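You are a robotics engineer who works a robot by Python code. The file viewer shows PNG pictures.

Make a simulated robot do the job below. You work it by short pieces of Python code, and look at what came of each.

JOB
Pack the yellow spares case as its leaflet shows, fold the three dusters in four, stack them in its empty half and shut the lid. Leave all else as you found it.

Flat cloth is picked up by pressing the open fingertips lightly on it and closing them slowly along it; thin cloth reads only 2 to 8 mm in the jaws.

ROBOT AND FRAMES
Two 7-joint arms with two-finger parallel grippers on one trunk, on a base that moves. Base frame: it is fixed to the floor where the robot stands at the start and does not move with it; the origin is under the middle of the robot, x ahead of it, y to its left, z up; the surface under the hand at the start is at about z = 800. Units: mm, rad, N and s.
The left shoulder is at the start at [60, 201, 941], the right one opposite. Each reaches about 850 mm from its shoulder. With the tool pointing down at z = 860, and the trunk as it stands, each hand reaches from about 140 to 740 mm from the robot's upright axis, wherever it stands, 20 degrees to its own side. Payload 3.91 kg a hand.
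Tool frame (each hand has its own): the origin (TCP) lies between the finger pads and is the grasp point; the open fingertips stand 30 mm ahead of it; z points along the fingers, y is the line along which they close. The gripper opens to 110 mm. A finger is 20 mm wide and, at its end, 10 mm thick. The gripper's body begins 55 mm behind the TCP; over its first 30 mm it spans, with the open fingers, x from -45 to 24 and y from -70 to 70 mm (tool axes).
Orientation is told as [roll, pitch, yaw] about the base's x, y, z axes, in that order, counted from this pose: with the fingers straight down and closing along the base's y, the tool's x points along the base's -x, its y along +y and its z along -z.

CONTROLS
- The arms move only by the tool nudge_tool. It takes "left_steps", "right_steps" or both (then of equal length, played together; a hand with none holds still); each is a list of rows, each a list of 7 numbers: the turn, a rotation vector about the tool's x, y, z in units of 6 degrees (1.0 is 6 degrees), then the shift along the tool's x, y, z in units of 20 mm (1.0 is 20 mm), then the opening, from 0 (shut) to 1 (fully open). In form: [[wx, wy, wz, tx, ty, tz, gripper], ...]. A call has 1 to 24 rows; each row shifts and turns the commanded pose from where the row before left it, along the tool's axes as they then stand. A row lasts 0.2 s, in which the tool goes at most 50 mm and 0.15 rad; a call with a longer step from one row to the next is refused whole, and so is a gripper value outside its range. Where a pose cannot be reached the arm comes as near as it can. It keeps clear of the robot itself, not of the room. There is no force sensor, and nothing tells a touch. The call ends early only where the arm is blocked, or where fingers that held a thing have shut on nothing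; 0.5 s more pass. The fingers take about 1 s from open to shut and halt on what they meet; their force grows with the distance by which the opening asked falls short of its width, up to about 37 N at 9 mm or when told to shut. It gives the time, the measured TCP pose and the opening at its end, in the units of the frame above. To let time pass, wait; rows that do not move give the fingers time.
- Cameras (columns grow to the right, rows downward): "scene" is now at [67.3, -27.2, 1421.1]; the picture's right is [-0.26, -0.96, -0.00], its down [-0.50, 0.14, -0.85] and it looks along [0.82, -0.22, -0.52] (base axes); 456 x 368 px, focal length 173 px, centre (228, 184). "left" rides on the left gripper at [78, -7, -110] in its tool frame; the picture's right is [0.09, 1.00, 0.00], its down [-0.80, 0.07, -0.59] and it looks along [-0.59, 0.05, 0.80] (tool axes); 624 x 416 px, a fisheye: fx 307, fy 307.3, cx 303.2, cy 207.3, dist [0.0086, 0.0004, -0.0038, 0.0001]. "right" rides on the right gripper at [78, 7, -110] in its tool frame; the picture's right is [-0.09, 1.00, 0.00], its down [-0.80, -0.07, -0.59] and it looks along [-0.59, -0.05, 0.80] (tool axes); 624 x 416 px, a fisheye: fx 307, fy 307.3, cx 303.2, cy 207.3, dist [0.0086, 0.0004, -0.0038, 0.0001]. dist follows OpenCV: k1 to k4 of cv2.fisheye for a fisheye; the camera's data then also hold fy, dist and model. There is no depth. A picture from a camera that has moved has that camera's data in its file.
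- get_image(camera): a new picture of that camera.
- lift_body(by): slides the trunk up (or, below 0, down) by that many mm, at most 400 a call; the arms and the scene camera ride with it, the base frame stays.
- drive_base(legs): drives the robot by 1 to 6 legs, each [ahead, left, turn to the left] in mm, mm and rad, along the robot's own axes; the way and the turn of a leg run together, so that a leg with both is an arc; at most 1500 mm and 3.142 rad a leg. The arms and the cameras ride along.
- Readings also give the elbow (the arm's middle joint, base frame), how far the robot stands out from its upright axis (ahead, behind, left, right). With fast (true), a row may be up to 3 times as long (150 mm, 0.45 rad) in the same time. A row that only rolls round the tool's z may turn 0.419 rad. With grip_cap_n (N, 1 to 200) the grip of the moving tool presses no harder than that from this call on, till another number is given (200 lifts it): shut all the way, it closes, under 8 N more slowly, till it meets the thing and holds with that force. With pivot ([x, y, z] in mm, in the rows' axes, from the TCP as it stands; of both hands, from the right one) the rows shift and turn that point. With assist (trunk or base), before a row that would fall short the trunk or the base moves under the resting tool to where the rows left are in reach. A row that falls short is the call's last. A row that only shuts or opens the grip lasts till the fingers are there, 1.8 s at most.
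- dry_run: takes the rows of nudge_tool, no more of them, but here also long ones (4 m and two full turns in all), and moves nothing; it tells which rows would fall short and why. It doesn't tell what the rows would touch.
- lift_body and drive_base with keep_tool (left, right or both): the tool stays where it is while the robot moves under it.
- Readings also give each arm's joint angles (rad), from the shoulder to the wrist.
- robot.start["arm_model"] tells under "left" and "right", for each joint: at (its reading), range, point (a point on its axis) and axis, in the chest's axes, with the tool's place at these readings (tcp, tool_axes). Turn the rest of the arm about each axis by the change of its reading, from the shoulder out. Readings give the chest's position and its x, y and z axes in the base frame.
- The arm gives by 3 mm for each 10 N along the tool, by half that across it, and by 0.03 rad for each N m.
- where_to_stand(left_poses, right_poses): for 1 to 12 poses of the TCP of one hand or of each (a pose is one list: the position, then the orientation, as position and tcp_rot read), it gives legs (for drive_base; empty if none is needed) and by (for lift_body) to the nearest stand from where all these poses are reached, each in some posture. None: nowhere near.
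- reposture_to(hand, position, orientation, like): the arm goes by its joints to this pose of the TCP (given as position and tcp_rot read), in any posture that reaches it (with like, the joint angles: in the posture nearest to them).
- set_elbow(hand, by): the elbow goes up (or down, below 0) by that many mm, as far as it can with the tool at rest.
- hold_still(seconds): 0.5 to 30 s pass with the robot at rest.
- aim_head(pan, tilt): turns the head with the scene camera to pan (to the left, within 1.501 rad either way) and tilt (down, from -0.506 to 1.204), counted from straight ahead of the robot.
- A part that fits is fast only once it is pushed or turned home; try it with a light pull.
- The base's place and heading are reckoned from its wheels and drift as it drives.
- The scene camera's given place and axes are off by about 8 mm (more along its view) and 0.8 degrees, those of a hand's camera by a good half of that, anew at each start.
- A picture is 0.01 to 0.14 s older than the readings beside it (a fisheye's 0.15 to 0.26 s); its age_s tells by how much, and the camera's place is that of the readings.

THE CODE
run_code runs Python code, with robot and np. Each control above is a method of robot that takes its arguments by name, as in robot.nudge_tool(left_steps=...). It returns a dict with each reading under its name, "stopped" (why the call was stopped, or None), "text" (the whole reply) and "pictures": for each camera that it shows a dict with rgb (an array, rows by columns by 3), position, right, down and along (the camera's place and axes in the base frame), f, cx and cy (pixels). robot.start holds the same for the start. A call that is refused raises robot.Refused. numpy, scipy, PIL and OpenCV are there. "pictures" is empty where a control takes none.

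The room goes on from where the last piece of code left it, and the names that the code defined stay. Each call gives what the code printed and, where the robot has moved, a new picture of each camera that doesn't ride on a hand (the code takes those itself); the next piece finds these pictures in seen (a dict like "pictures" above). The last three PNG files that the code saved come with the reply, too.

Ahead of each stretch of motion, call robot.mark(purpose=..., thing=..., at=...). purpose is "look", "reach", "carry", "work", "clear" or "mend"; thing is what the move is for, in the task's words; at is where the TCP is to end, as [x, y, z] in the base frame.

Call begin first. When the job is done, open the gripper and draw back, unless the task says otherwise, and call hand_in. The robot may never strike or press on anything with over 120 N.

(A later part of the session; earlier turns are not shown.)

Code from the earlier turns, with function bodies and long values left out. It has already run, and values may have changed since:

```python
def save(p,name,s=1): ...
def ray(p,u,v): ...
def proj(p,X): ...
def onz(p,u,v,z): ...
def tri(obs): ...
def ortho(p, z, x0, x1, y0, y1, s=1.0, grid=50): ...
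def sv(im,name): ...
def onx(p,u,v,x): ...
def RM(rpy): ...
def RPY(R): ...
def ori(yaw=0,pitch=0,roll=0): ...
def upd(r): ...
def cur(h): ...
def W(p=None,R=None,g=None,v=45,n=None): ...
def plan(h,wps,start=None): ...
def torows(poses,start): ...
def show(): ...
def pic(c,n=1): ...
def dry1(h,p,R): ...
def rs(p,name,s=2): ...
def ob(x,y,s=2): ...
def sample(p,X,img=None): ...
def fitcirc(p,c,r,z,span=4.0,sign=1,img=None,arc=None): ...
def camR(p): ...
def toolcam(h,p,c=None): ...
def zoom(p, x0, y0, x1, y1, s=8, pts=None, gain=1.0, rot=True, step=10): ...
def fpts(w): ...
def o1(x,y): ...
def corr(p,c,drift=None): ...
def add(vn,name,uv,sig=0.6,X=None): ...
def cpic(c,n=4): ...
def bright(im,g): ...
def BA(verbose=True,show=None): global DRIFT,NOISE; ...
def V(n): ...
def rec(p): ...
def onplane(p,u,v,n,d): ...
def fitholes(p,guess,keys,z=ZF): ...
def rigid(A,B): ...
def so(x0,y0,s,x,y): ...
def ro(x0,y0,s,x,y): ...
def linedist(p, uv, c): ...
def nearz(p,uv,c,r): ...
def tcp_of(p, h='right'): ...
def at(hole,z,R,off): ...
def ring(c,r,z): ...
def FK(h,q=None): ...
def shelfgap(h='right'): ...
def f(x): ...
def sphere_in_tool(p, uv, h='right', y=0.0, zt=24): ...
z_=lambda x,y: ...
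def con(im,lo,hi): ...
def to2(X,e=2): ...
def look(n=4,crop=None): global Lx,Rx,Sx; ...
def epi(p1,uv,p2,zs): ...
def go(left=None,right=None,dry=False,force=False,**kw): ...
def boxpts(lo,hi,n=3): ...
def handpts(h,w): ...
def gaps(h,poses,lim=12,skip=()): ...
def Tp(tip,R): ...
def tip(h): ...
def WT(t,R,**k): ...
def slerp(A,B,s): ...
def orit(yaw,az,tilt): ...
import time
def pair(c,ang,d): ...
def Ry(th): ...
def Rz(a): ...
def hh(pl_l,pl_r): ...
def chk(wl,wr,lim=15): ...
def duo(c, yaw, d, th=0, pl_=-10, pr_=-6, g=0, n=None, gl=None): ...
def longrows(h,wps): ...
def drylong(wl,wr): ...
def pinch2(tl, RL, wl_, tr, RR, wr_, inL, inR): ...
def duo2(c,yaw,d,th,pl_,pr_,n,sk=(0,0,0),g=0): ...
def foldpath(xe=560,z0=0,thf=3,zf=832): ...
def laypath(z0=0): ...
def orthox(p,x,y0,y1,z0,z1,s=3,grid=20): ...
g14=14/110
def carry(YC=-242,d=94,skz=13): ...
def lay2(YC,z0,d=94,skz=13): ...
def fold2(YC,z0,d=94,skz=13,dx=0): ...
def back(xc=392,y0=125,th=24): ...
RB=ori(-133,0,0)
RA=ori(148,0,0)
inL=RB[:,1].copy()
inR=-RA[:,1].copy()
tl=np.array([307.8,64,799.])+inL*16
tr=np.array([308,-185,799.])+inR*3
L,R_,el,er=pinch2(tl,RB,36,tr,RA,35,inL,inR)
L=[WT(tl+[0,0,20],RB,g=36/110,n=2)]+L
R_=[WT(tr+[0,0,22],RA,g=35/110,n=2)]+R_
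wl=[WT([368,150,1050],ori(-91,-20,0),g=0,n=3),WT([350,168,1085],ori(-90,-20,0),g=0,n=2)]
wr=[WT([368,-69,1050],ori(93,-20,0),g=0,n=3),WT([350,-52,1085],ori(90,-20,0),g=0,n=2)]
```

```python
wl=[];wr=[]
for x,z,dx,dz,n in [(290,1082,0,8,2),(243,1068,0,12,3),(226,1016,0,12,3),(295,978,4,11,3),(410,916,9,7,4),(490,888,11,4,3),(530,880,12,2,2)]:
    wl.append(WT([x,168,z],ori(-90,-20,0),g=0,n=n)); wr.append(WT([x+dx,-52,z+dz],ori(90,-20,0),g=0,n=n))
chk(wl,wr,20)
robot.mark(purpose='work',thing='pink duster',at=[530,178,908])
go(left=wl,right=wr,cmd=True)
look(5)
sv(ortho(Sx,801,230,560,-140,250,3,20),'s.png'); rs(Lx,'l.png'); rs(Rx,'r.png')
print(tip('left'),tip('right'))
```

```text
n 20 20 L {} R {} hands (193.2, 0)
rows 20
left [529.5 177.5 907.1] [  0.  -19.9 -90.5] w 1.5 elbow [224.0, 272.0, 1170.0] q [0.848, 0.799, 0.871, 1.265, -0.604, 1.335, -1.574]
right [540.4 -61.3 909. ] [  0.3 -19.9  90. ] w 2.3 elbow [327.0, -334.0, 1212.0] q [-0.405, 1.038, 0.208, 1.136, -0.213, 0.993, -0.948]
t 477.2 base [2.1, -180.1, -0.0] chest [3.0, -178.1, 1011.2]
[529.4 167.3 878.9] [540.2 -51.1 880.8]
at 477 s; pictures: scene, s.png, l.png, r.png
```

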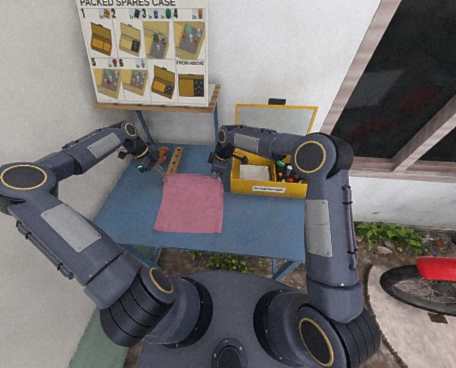

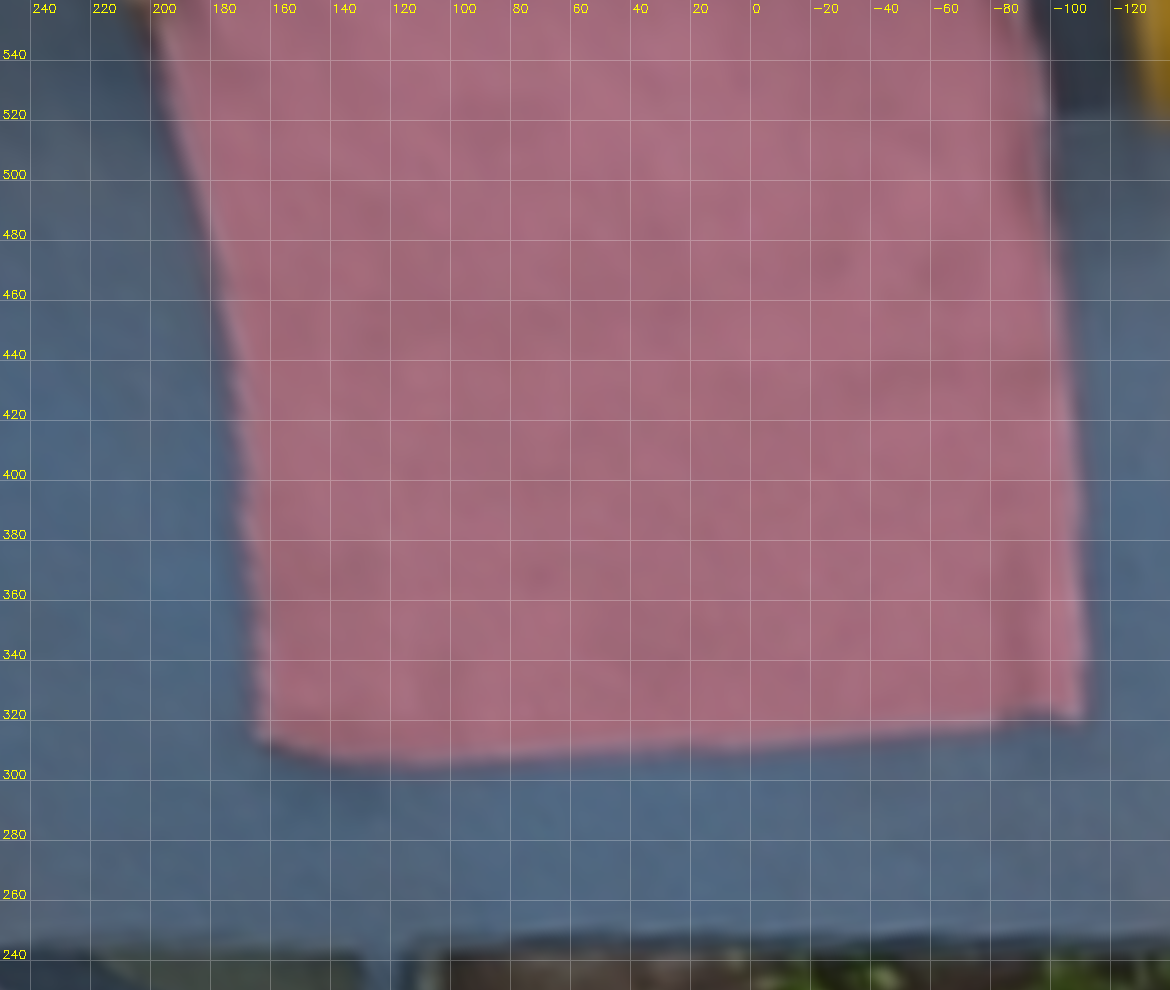

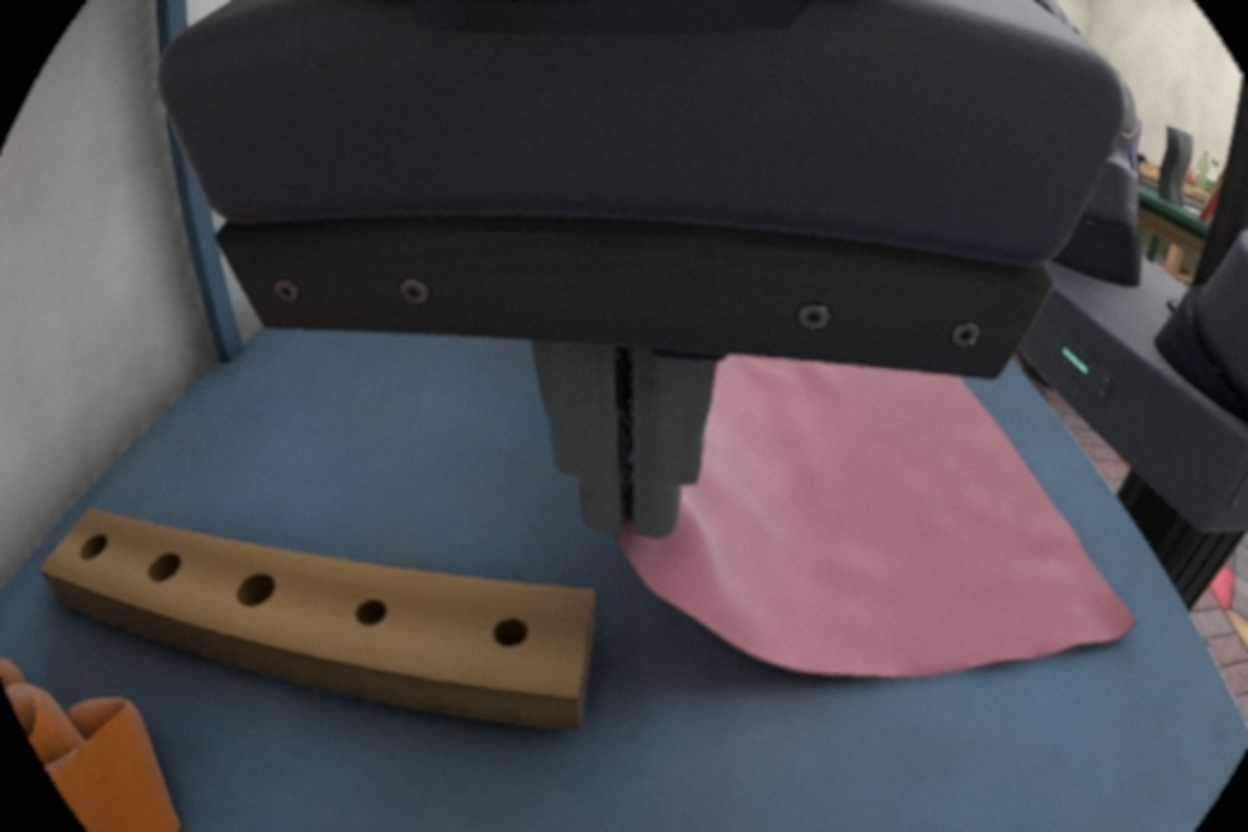

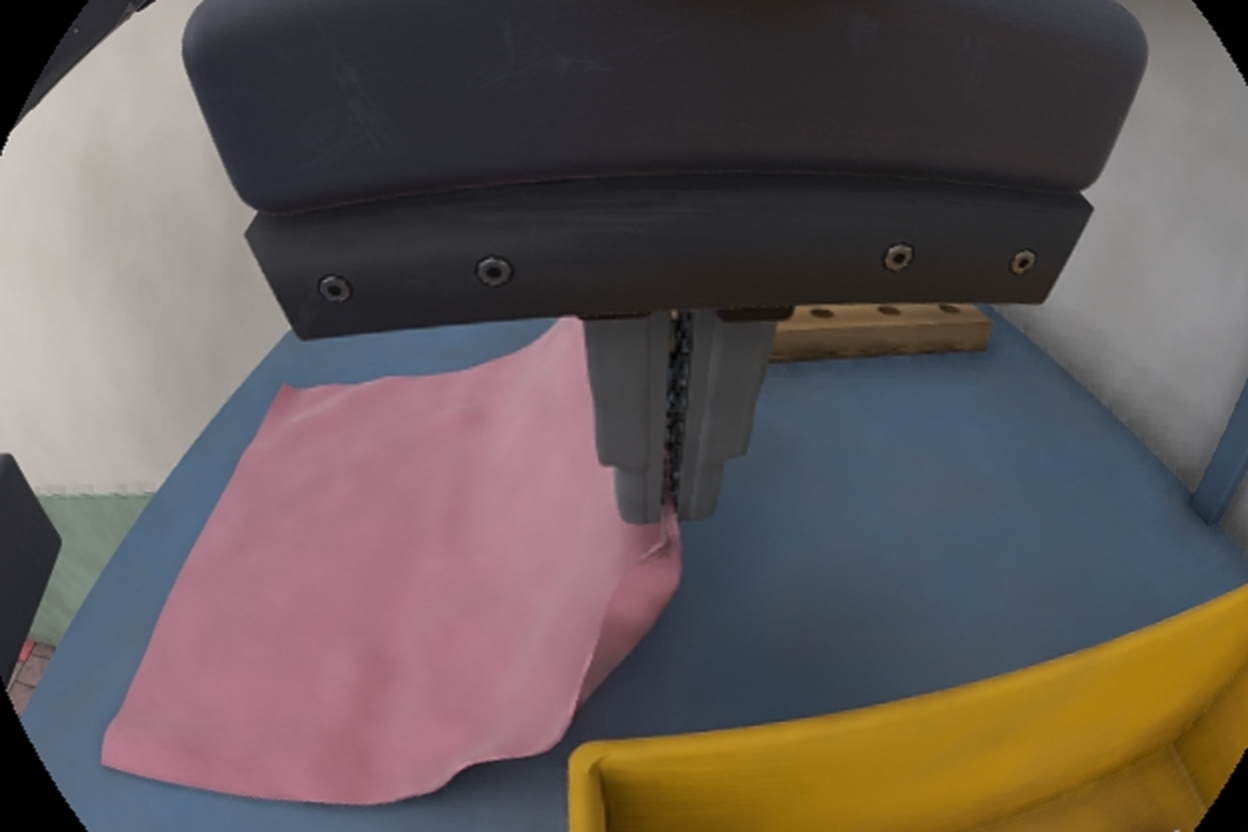

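```python
print(onz(Lx,*ob(1134,624),806),onz(Rx,*ob(103,765),801))
wl=[];wr=[]
for x,z,yl,th,pt,n in [(497,900,166,4,-20,2),(445,908,162,10,-20,2),(396,896,157,18,-19,2),(363,866,153,22,-18,2),(342,835,150,23,-16,2),(335,817,149,23,-15,2)]:
    wl.append(WT([x,yl,z],Ry(th)@ori(-87,pt,0),g=0,n=n)); wr.append(WT([x+13,yl-219,z],Ry(th)@ori(93,pt,0),g=0,n=n))
chk(wl,wr,20)
robot.mark(purpose='work',thing='pink duster',at=[324,157,844])
go(left=wl,right=wr,cmd=True)
look(5)
sv(ortho(Sx,803,230,500,-160,230,3,20),'s.png'); rs(Lx,'l.png'); rs(Rx,'r.png')
print(tip('left'),tip('right'))
```

```text
[303.3 155.5 806. ] [ 318.5 -109.   801. ]
n 12 12 L {} R {} hands (176.5, 11)
rows 12
left [322.5 157.1 842.2] [ 23.9 -14.9 -93.3] w 1.5 elbow [43.0, 248.0, 1262.0] q [1.733, 0.387, 1.11, 2.323, -0.463, 0.307, -1.937]
right [334.6 -77.1 843.6] [-23.5 -12.7  99. ] w 2.3 elbow [145.0, -231.0, 1301.0] q [-1.23, 0.86, -0.412, 2.115, -0.572, 0.054, -0.208]
t 480.1 base [2.1, -180.1, -0.0] chest [1.2, -177.9, 1010.7]
[334.2 149.4 815.7] [345.5 -69.2 816.8]
at 480 s; pictures: scene, s.png, l.png, r.png
```

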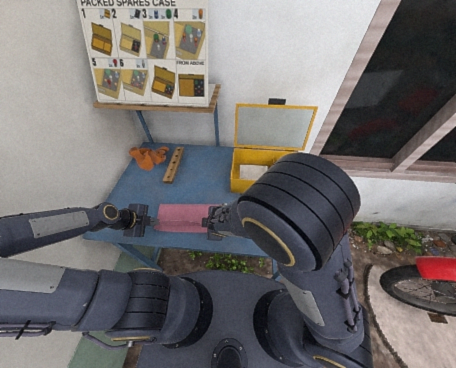

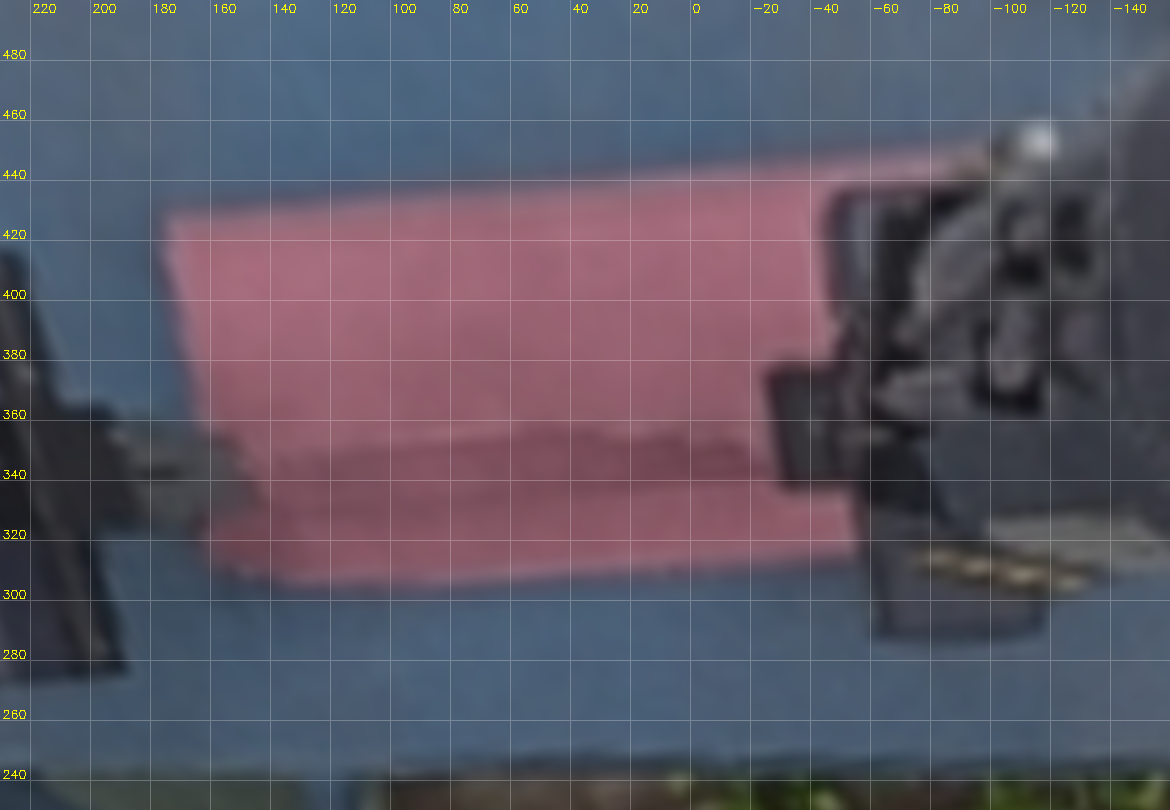

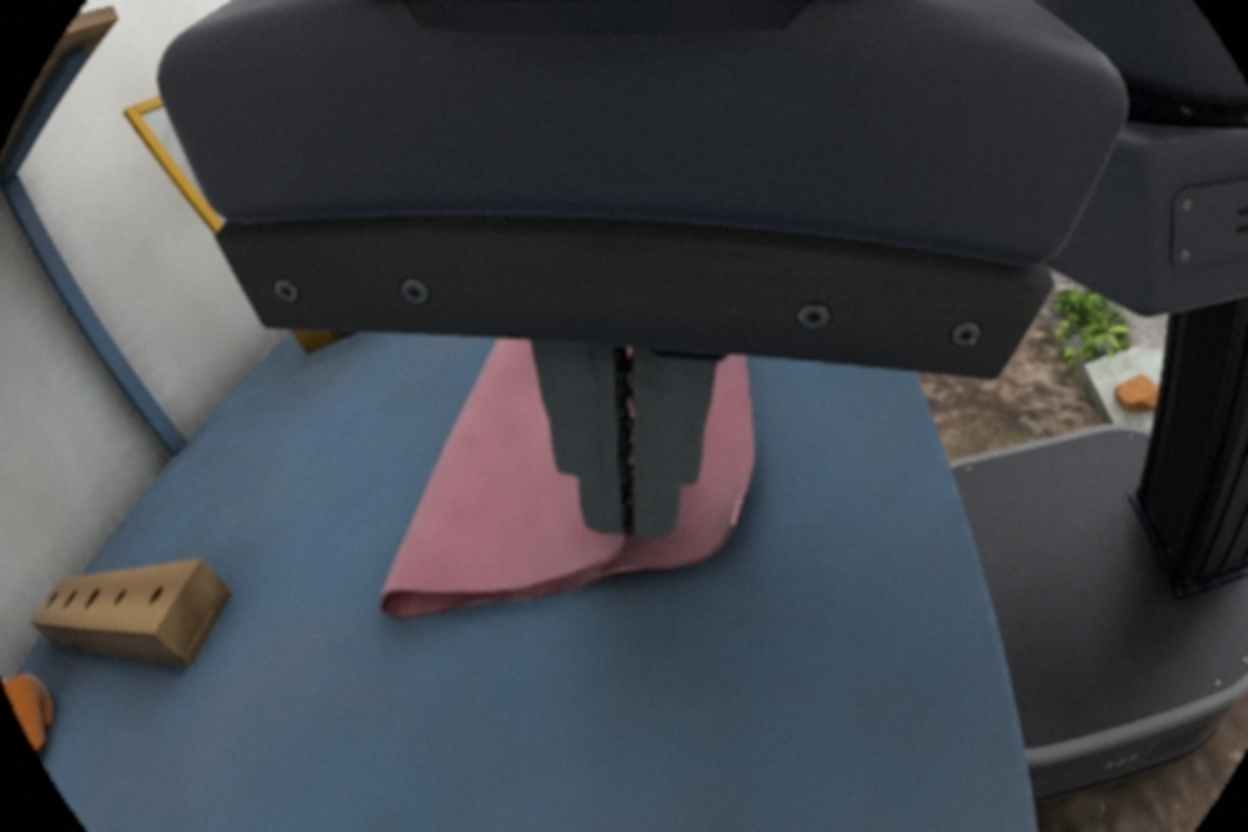

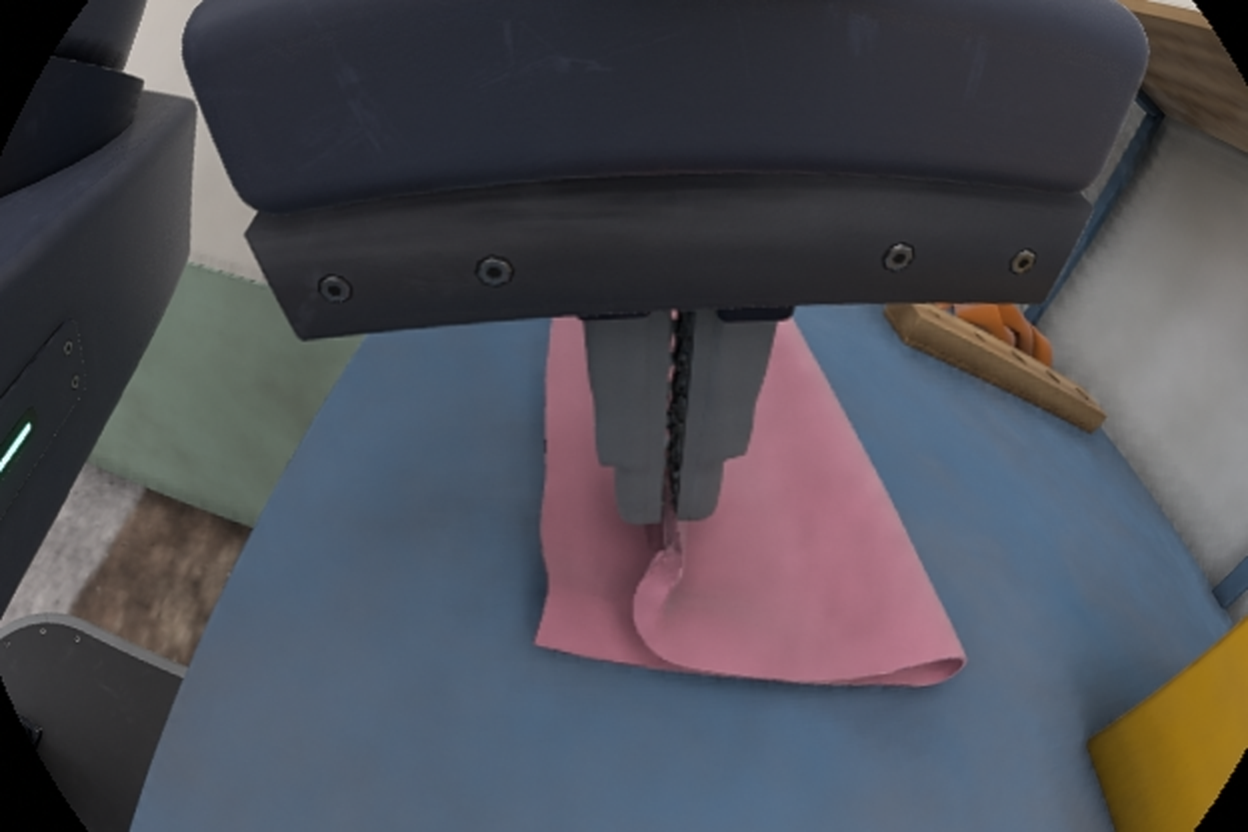

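```python
for nm,p,uv,z in [('R low corner',Rx,(536,644),801),('R fold',Rx,(967,660),806),('R up edge',Rx,(640,635),808),('L fold',Lx,(381,603),806),('L corner',Lx,(722,548),808),('L edge',Lx,(752,470),802)]:
    print(nm,onz(p,*ob(*uv),z))
a=con(zoom(Rx,255,240,495,355,5),40,200); b=con(zoom(Lx,170,215,410,330,5),20,160)
sv(np.vstack([a,b]),'z.png')
```

```text
R low corner [ 319.7 -111.3  801. ]
R fold [ 455.  -100.5  806. ]
R up edge [ 341.8 -107.8  808. ]
L fold [425.7 169.5 806. ]
L corner [312.2 163.7 808. ]
L edge [306.2 130.7 802. ]
at 480 s; pictures: z.png
```

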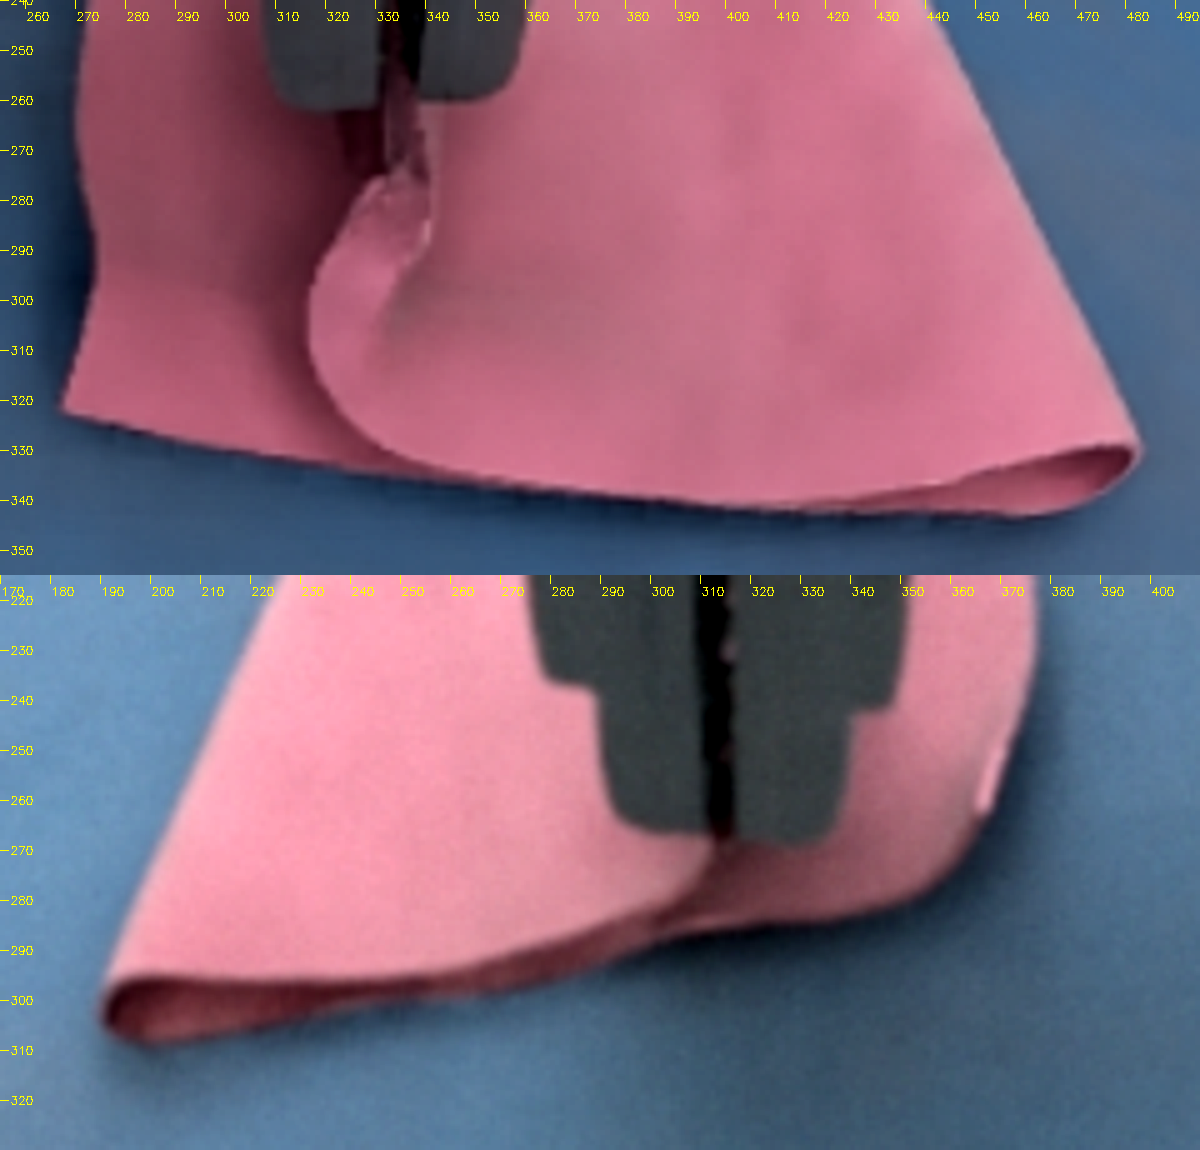

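```python
wl=[];wr=[]
for xl,xr,z,yl,th,pt,n in [(350,360,842,151,22,-16,2),(385,392,880,155,18,-18,2),(432,436,900,160,12,-19,2),(474,474,898,164,8,-20,2),(452,450,903,162,10,-20,1),(412,407,894,157,17,-19,2),(379,374,866,153,22,-18,2),(358,353,835,150,23,-16,2),(350,346,817,149,23,-15,2)]:
    wl.append(WT([xl,yl,z],Ry(th)@ori(-88,pt,0),g=0,n=n)); wr.append(WT([xr,yl-219,z],Ry(th)@ori(92,pt,0),g=0,n=n))
robot.mark(purpose='mend',thing='pink duster',at=[339,157,844])
go(left=wl,right=wr,cmd=True)
look(5)
sv(ortho(Sx,803,230,500,-160,230,3,20),'s.png')
a=con(zoom(Rx,255,240,495,355,5),40,200); b=con(zoom(Lx,170,215,410,330,5),20,160)
sv(np.vstack([a,b]),'z.png')
sv(np.hstack([ortho(Lx,804,280,480,100,200,4,10),ortho(Rx,804,280,480,-130,-30,4,10)]),'o.png')
print(tip('left'),tip('right'))
```

```text
rows 17
left [336.9 157.1 843.3] [ 23.8 -14.6 -94.4] w 1.5 elbow [54.0, 253.0, 1258.0] q [1.644, 0.405, 1.065, 2.283, -0.501, 0.328, -1.887]
right [332.5 -77.4 843.8] [-23.5 -13.   97.8] w 2.3 elbow [142.0, -228.0, 1301.0] q [-1.246, 0.866, -0.421, 2.121, -0.609, 0.051, -0.138]
t 483.9 base [2.1, -180.1, -0.0] chest [1.2, -177.9, 1011.6]
[348.4 149.3 816.7] [343.5 -69.6 817. ]
at 484 s; pictures: scene, s.png, z.png, o.png
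```

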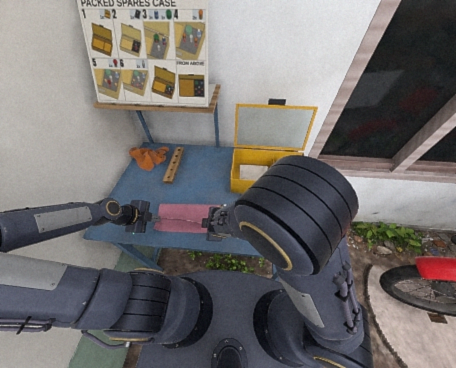

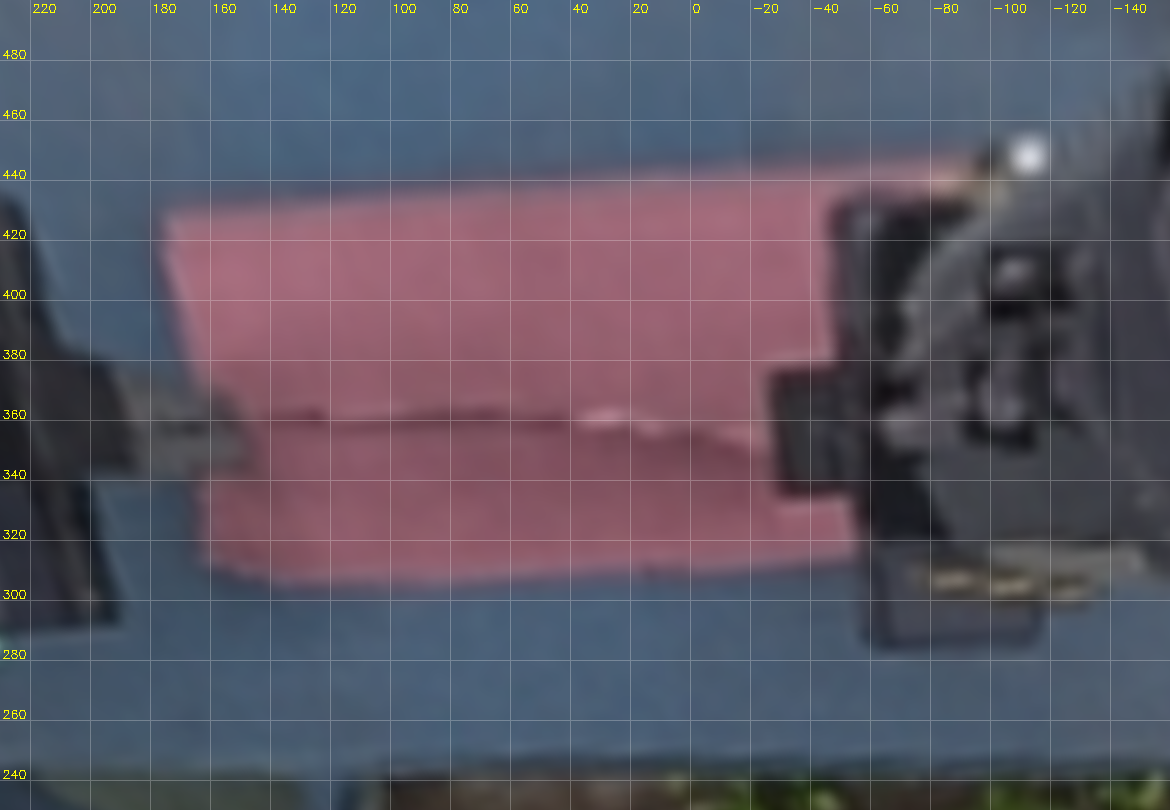

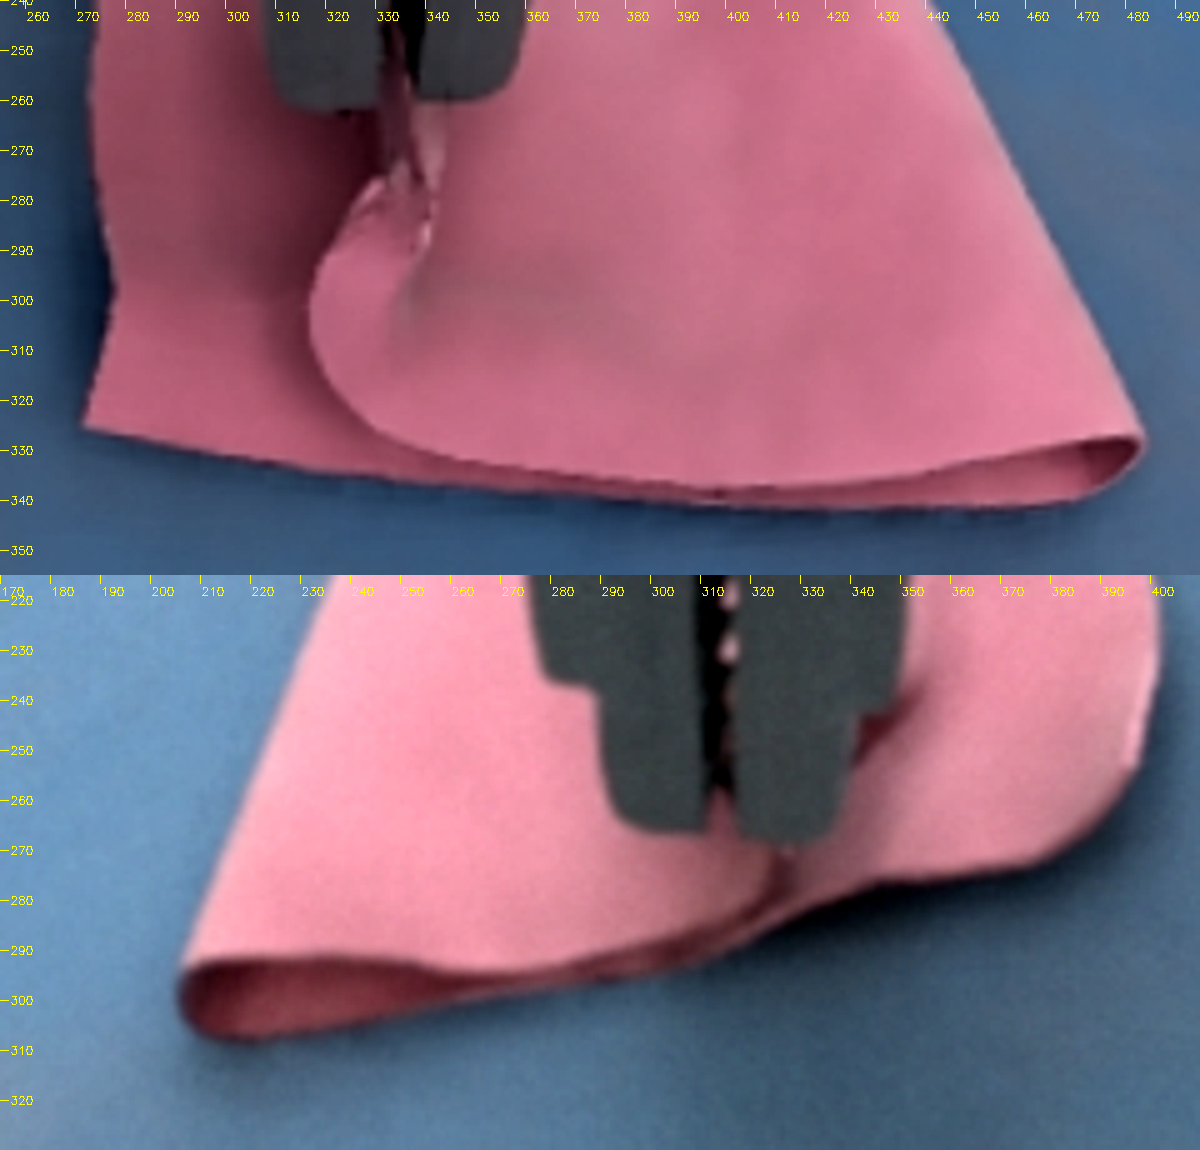

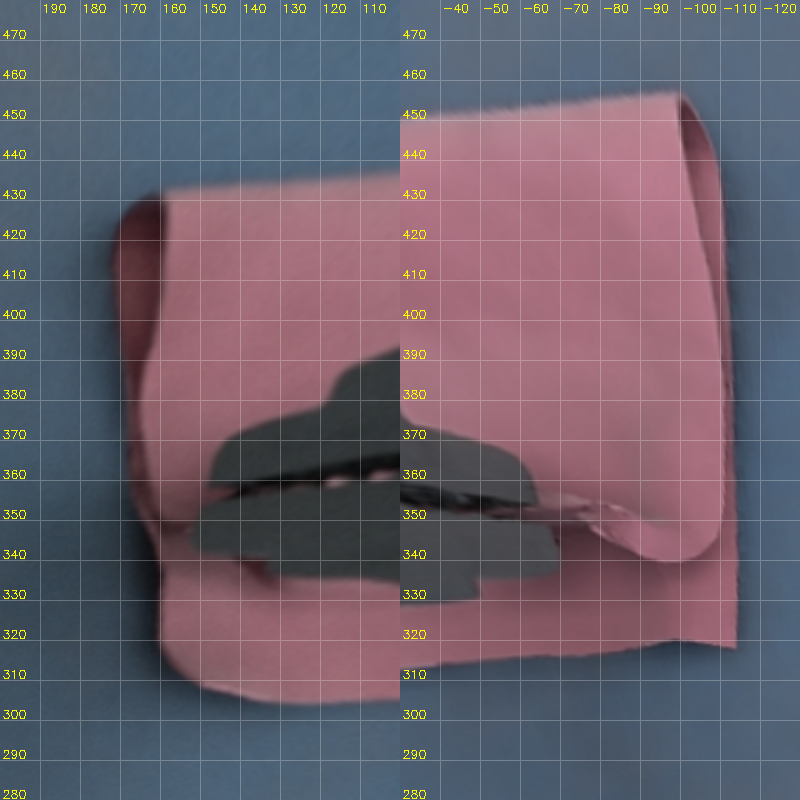

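```python
wl=[];wr=[]
for xl,xr,z,th,pt,g,n in [(350,346,817,23,-15,g14,1),(350,346,817,23,-15,g14,1),(330,328,815,18,-11,g14,2),(292,298,813,12,-6,g14,2),(285,294,850,5,-3,0.2,2)]:
    wl.append(WT([xl,149,z],Ry(th)@ori(-88,pt,0),g=g,n=n)); wr.append(WT([xr,-71-(346-xr)*0.25,z],Ry(th)@ori(92,pt,0),g=g,n=n))
robot.mark(purpose='clear',thing='pink duster',at=[283,150,880])
go(left=wl,right=wr,cmd=True)
look(5)
sv(ortho(Sx,803,230,500,-160,230,3,20),'s.png')
a=con(zoom(Rx,300,220,560,370,4),40,200); b=con(zoom(Lx,110,200,370,350,4),20,160)
sv(np.vstack([a,b]),'z.png')
sv(np.hstack([ortho(Lx,804,280,480,100,200,4,10),ortho(Rx,804,280,480,-130,-30,4,10)]),'o.png')
print(tip('left'),tip('right'))
```

```text
rows 8
left [281.4 151.7 879. ] [  5.1  -2.9 -88.6] w 21.7 elbow [64.0, 148.0, 1325.0] q [1.433, 0.035, 0.955, 2.342, -0.456, 0.6, -1.679]
right [288.8 -84.4 879.9] [-4.7 -2.7 92.3] w 22.4 elbow [188.0, -293.0, 1311.0] q [-0.965, 0.733, -0.019, 1.958, -0.361, 0.681, -0.372]
t 486.1 base [2.1, -180.1, -0.0] chest [1.4, -178.2, 1011.4]
[284.1 150.2 849.2] [291.2 -82.9 850. ]
at 486 s; pictures: scene, s.png, z.png, o.png
```

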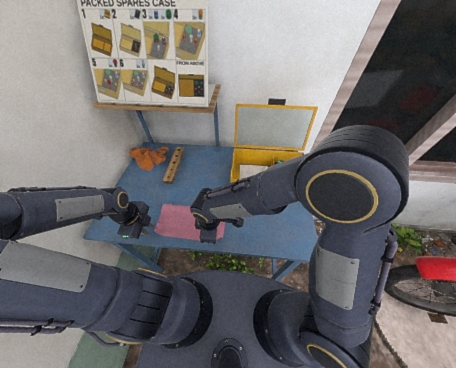

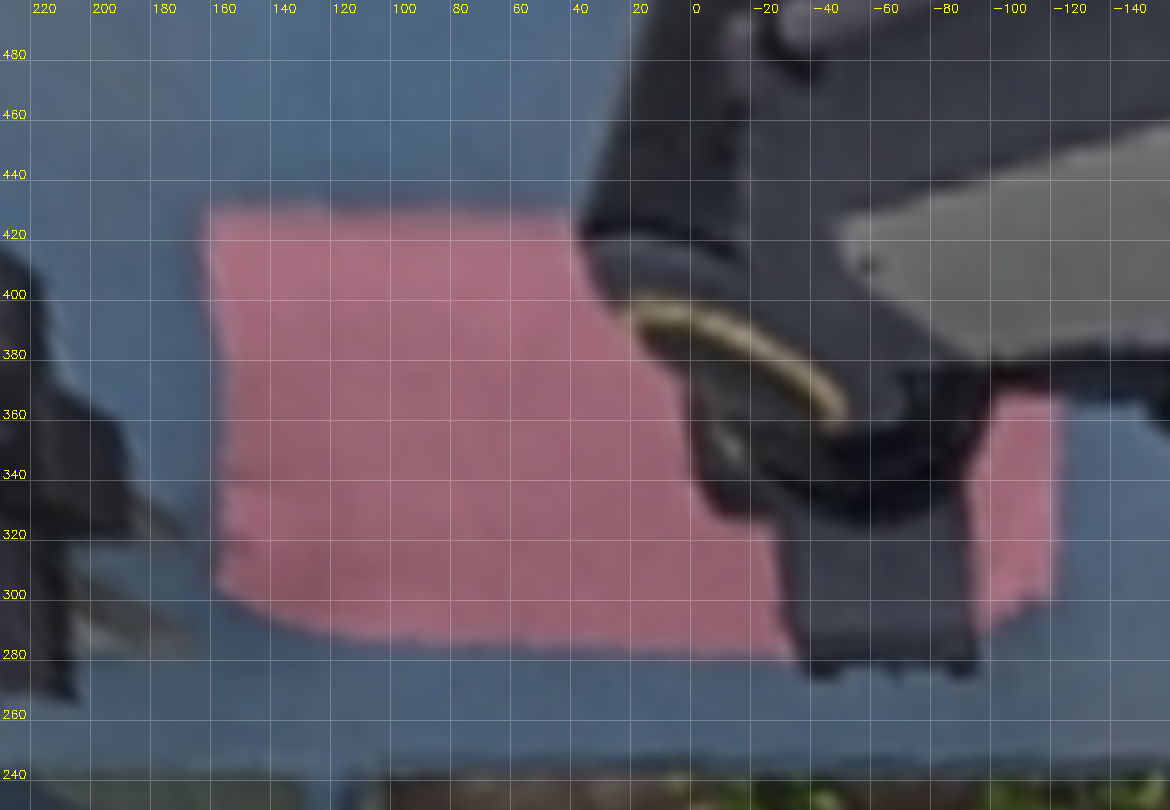

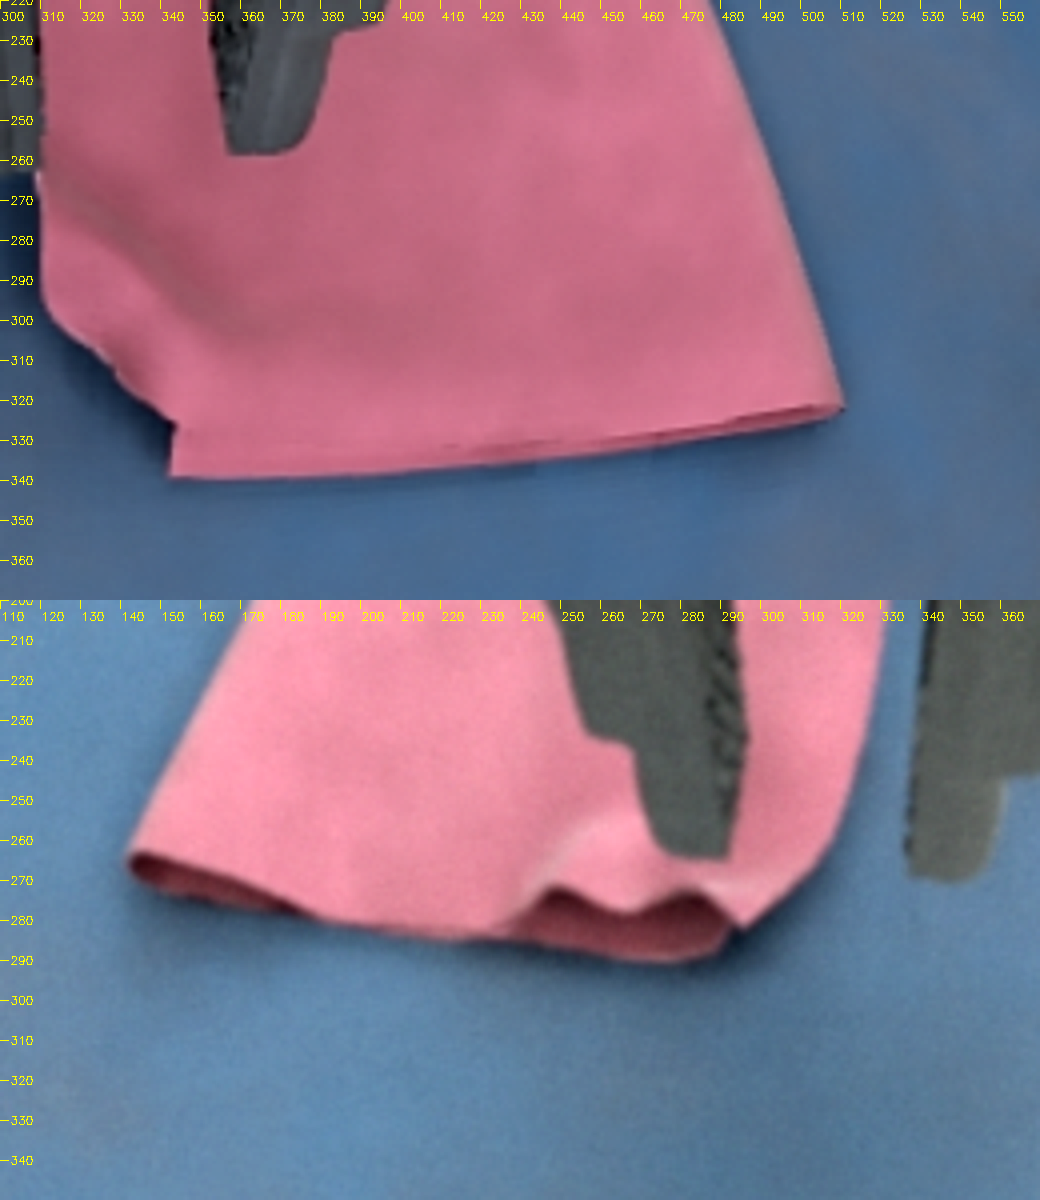

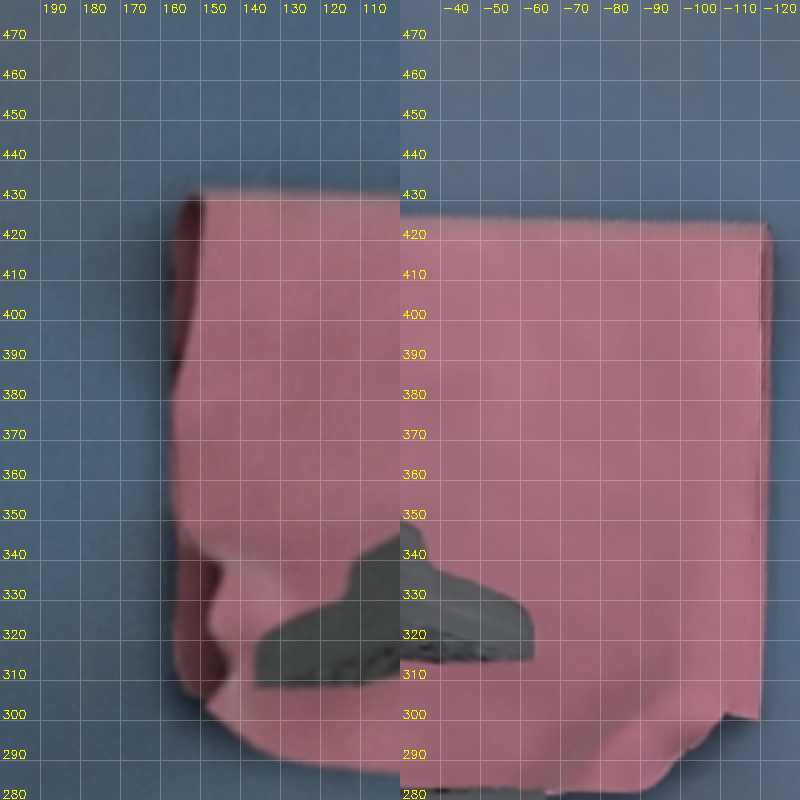

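```python
RLp=ori(-1.5,-8,3); RRp=ori(178.5,-7,0)
wl=[WT([305,50,880],ori(-42,-5,1),g=0.3,n=6),WT([323,-100,842],RLp,g=44/110,n=6)]
wr=[WT([385,-100,885],ori(138,-5,0),g=0.3,n=6),WT([412,-106,842],RRp,g=38/110,n=6)]
chk(wl,wr,20)
# reach test for the table fold
def tfold(y_end,xc=367,d=88):
    f=y_end-103
    S=[(f-75,850,14),(f-60,895,10),(f-5,910,0),(f+45,898,-8),(f+78,868,-14),(f+98,838,-16),(y_end,822,-16)]
    return [duo2([xc,y,z],-1.5,d,th,-8,-7,2) for y,z,th in S]
for ye in (40,70,100):
    Q=tfold(ye)
    print(ye,drylong(wl+[p[0] for p in Q],wr+[p[1] for p in Q]))
```

```text
n 12 12 L {} R {} hands (21.8, 11)
40 every row is in reach
70 every row is in reach
100 right hand would fall short: row 8, 9 (row 8: joint 4 at its end (1 is at the shoulder); short by 17.0 mm and 0.017 rad; no clear posture reaches the last pose from here; it does with the base 71.0 mm ahead and 71.0 to the left; it does with the tool turned by [0.524, -0.035, -0.052] rad about the base axes; with assist the robot looks for a place from which the rows are in reach)
at 486 s; pictures: scene
```

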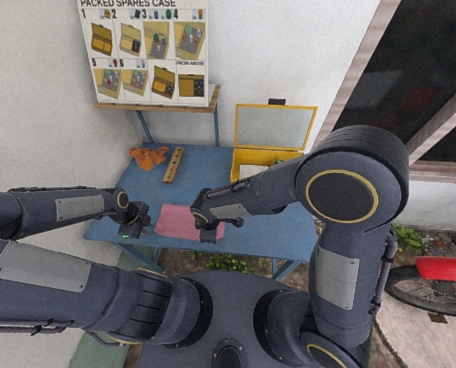

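```python
robot.mark(purpose='reach',thing='pink duster',at=[319,-100,872])
go(left=wl,right=wr,cmd=True)
look(5)
rs(Lx,'l.png'); rs(Rx,'r.png')
a=ortho(Lx,803,270,450,-150,-20,4,10); b=ortho(Rx,803,270,450,-150,-20,4,10)
sv(np.hstack([a,b]),'z.png')
print(tip('left'),tip('right'))
```

```text
rows 12
left [ 317.2 -101.2  870.5] [ 3.4 -8.  -1.8] w 43.7 elbow [257.0, 133.0, 1264.0] q [0.098, 0.616, 0.796, 2.292, -1.134, 0.962, 1.532]
right [ 413.  -105.8  870.8] [  0.3  -7.  178.5] w 36.1 elbow [316.0, -350.0, 1229.0] q [-0.389, 0.965, 0.393, 1.522, -0.579, 1.115, -2.058]
t 489.0 base [2.1, -180.1, -0.0] chest [2.4, -179.0, 1011.3]
[321.4 -99.6 840.8] [ 409.3 -105.9  841. ]
at 489 s; pictures: scene, l.png, r.png, z.png
```

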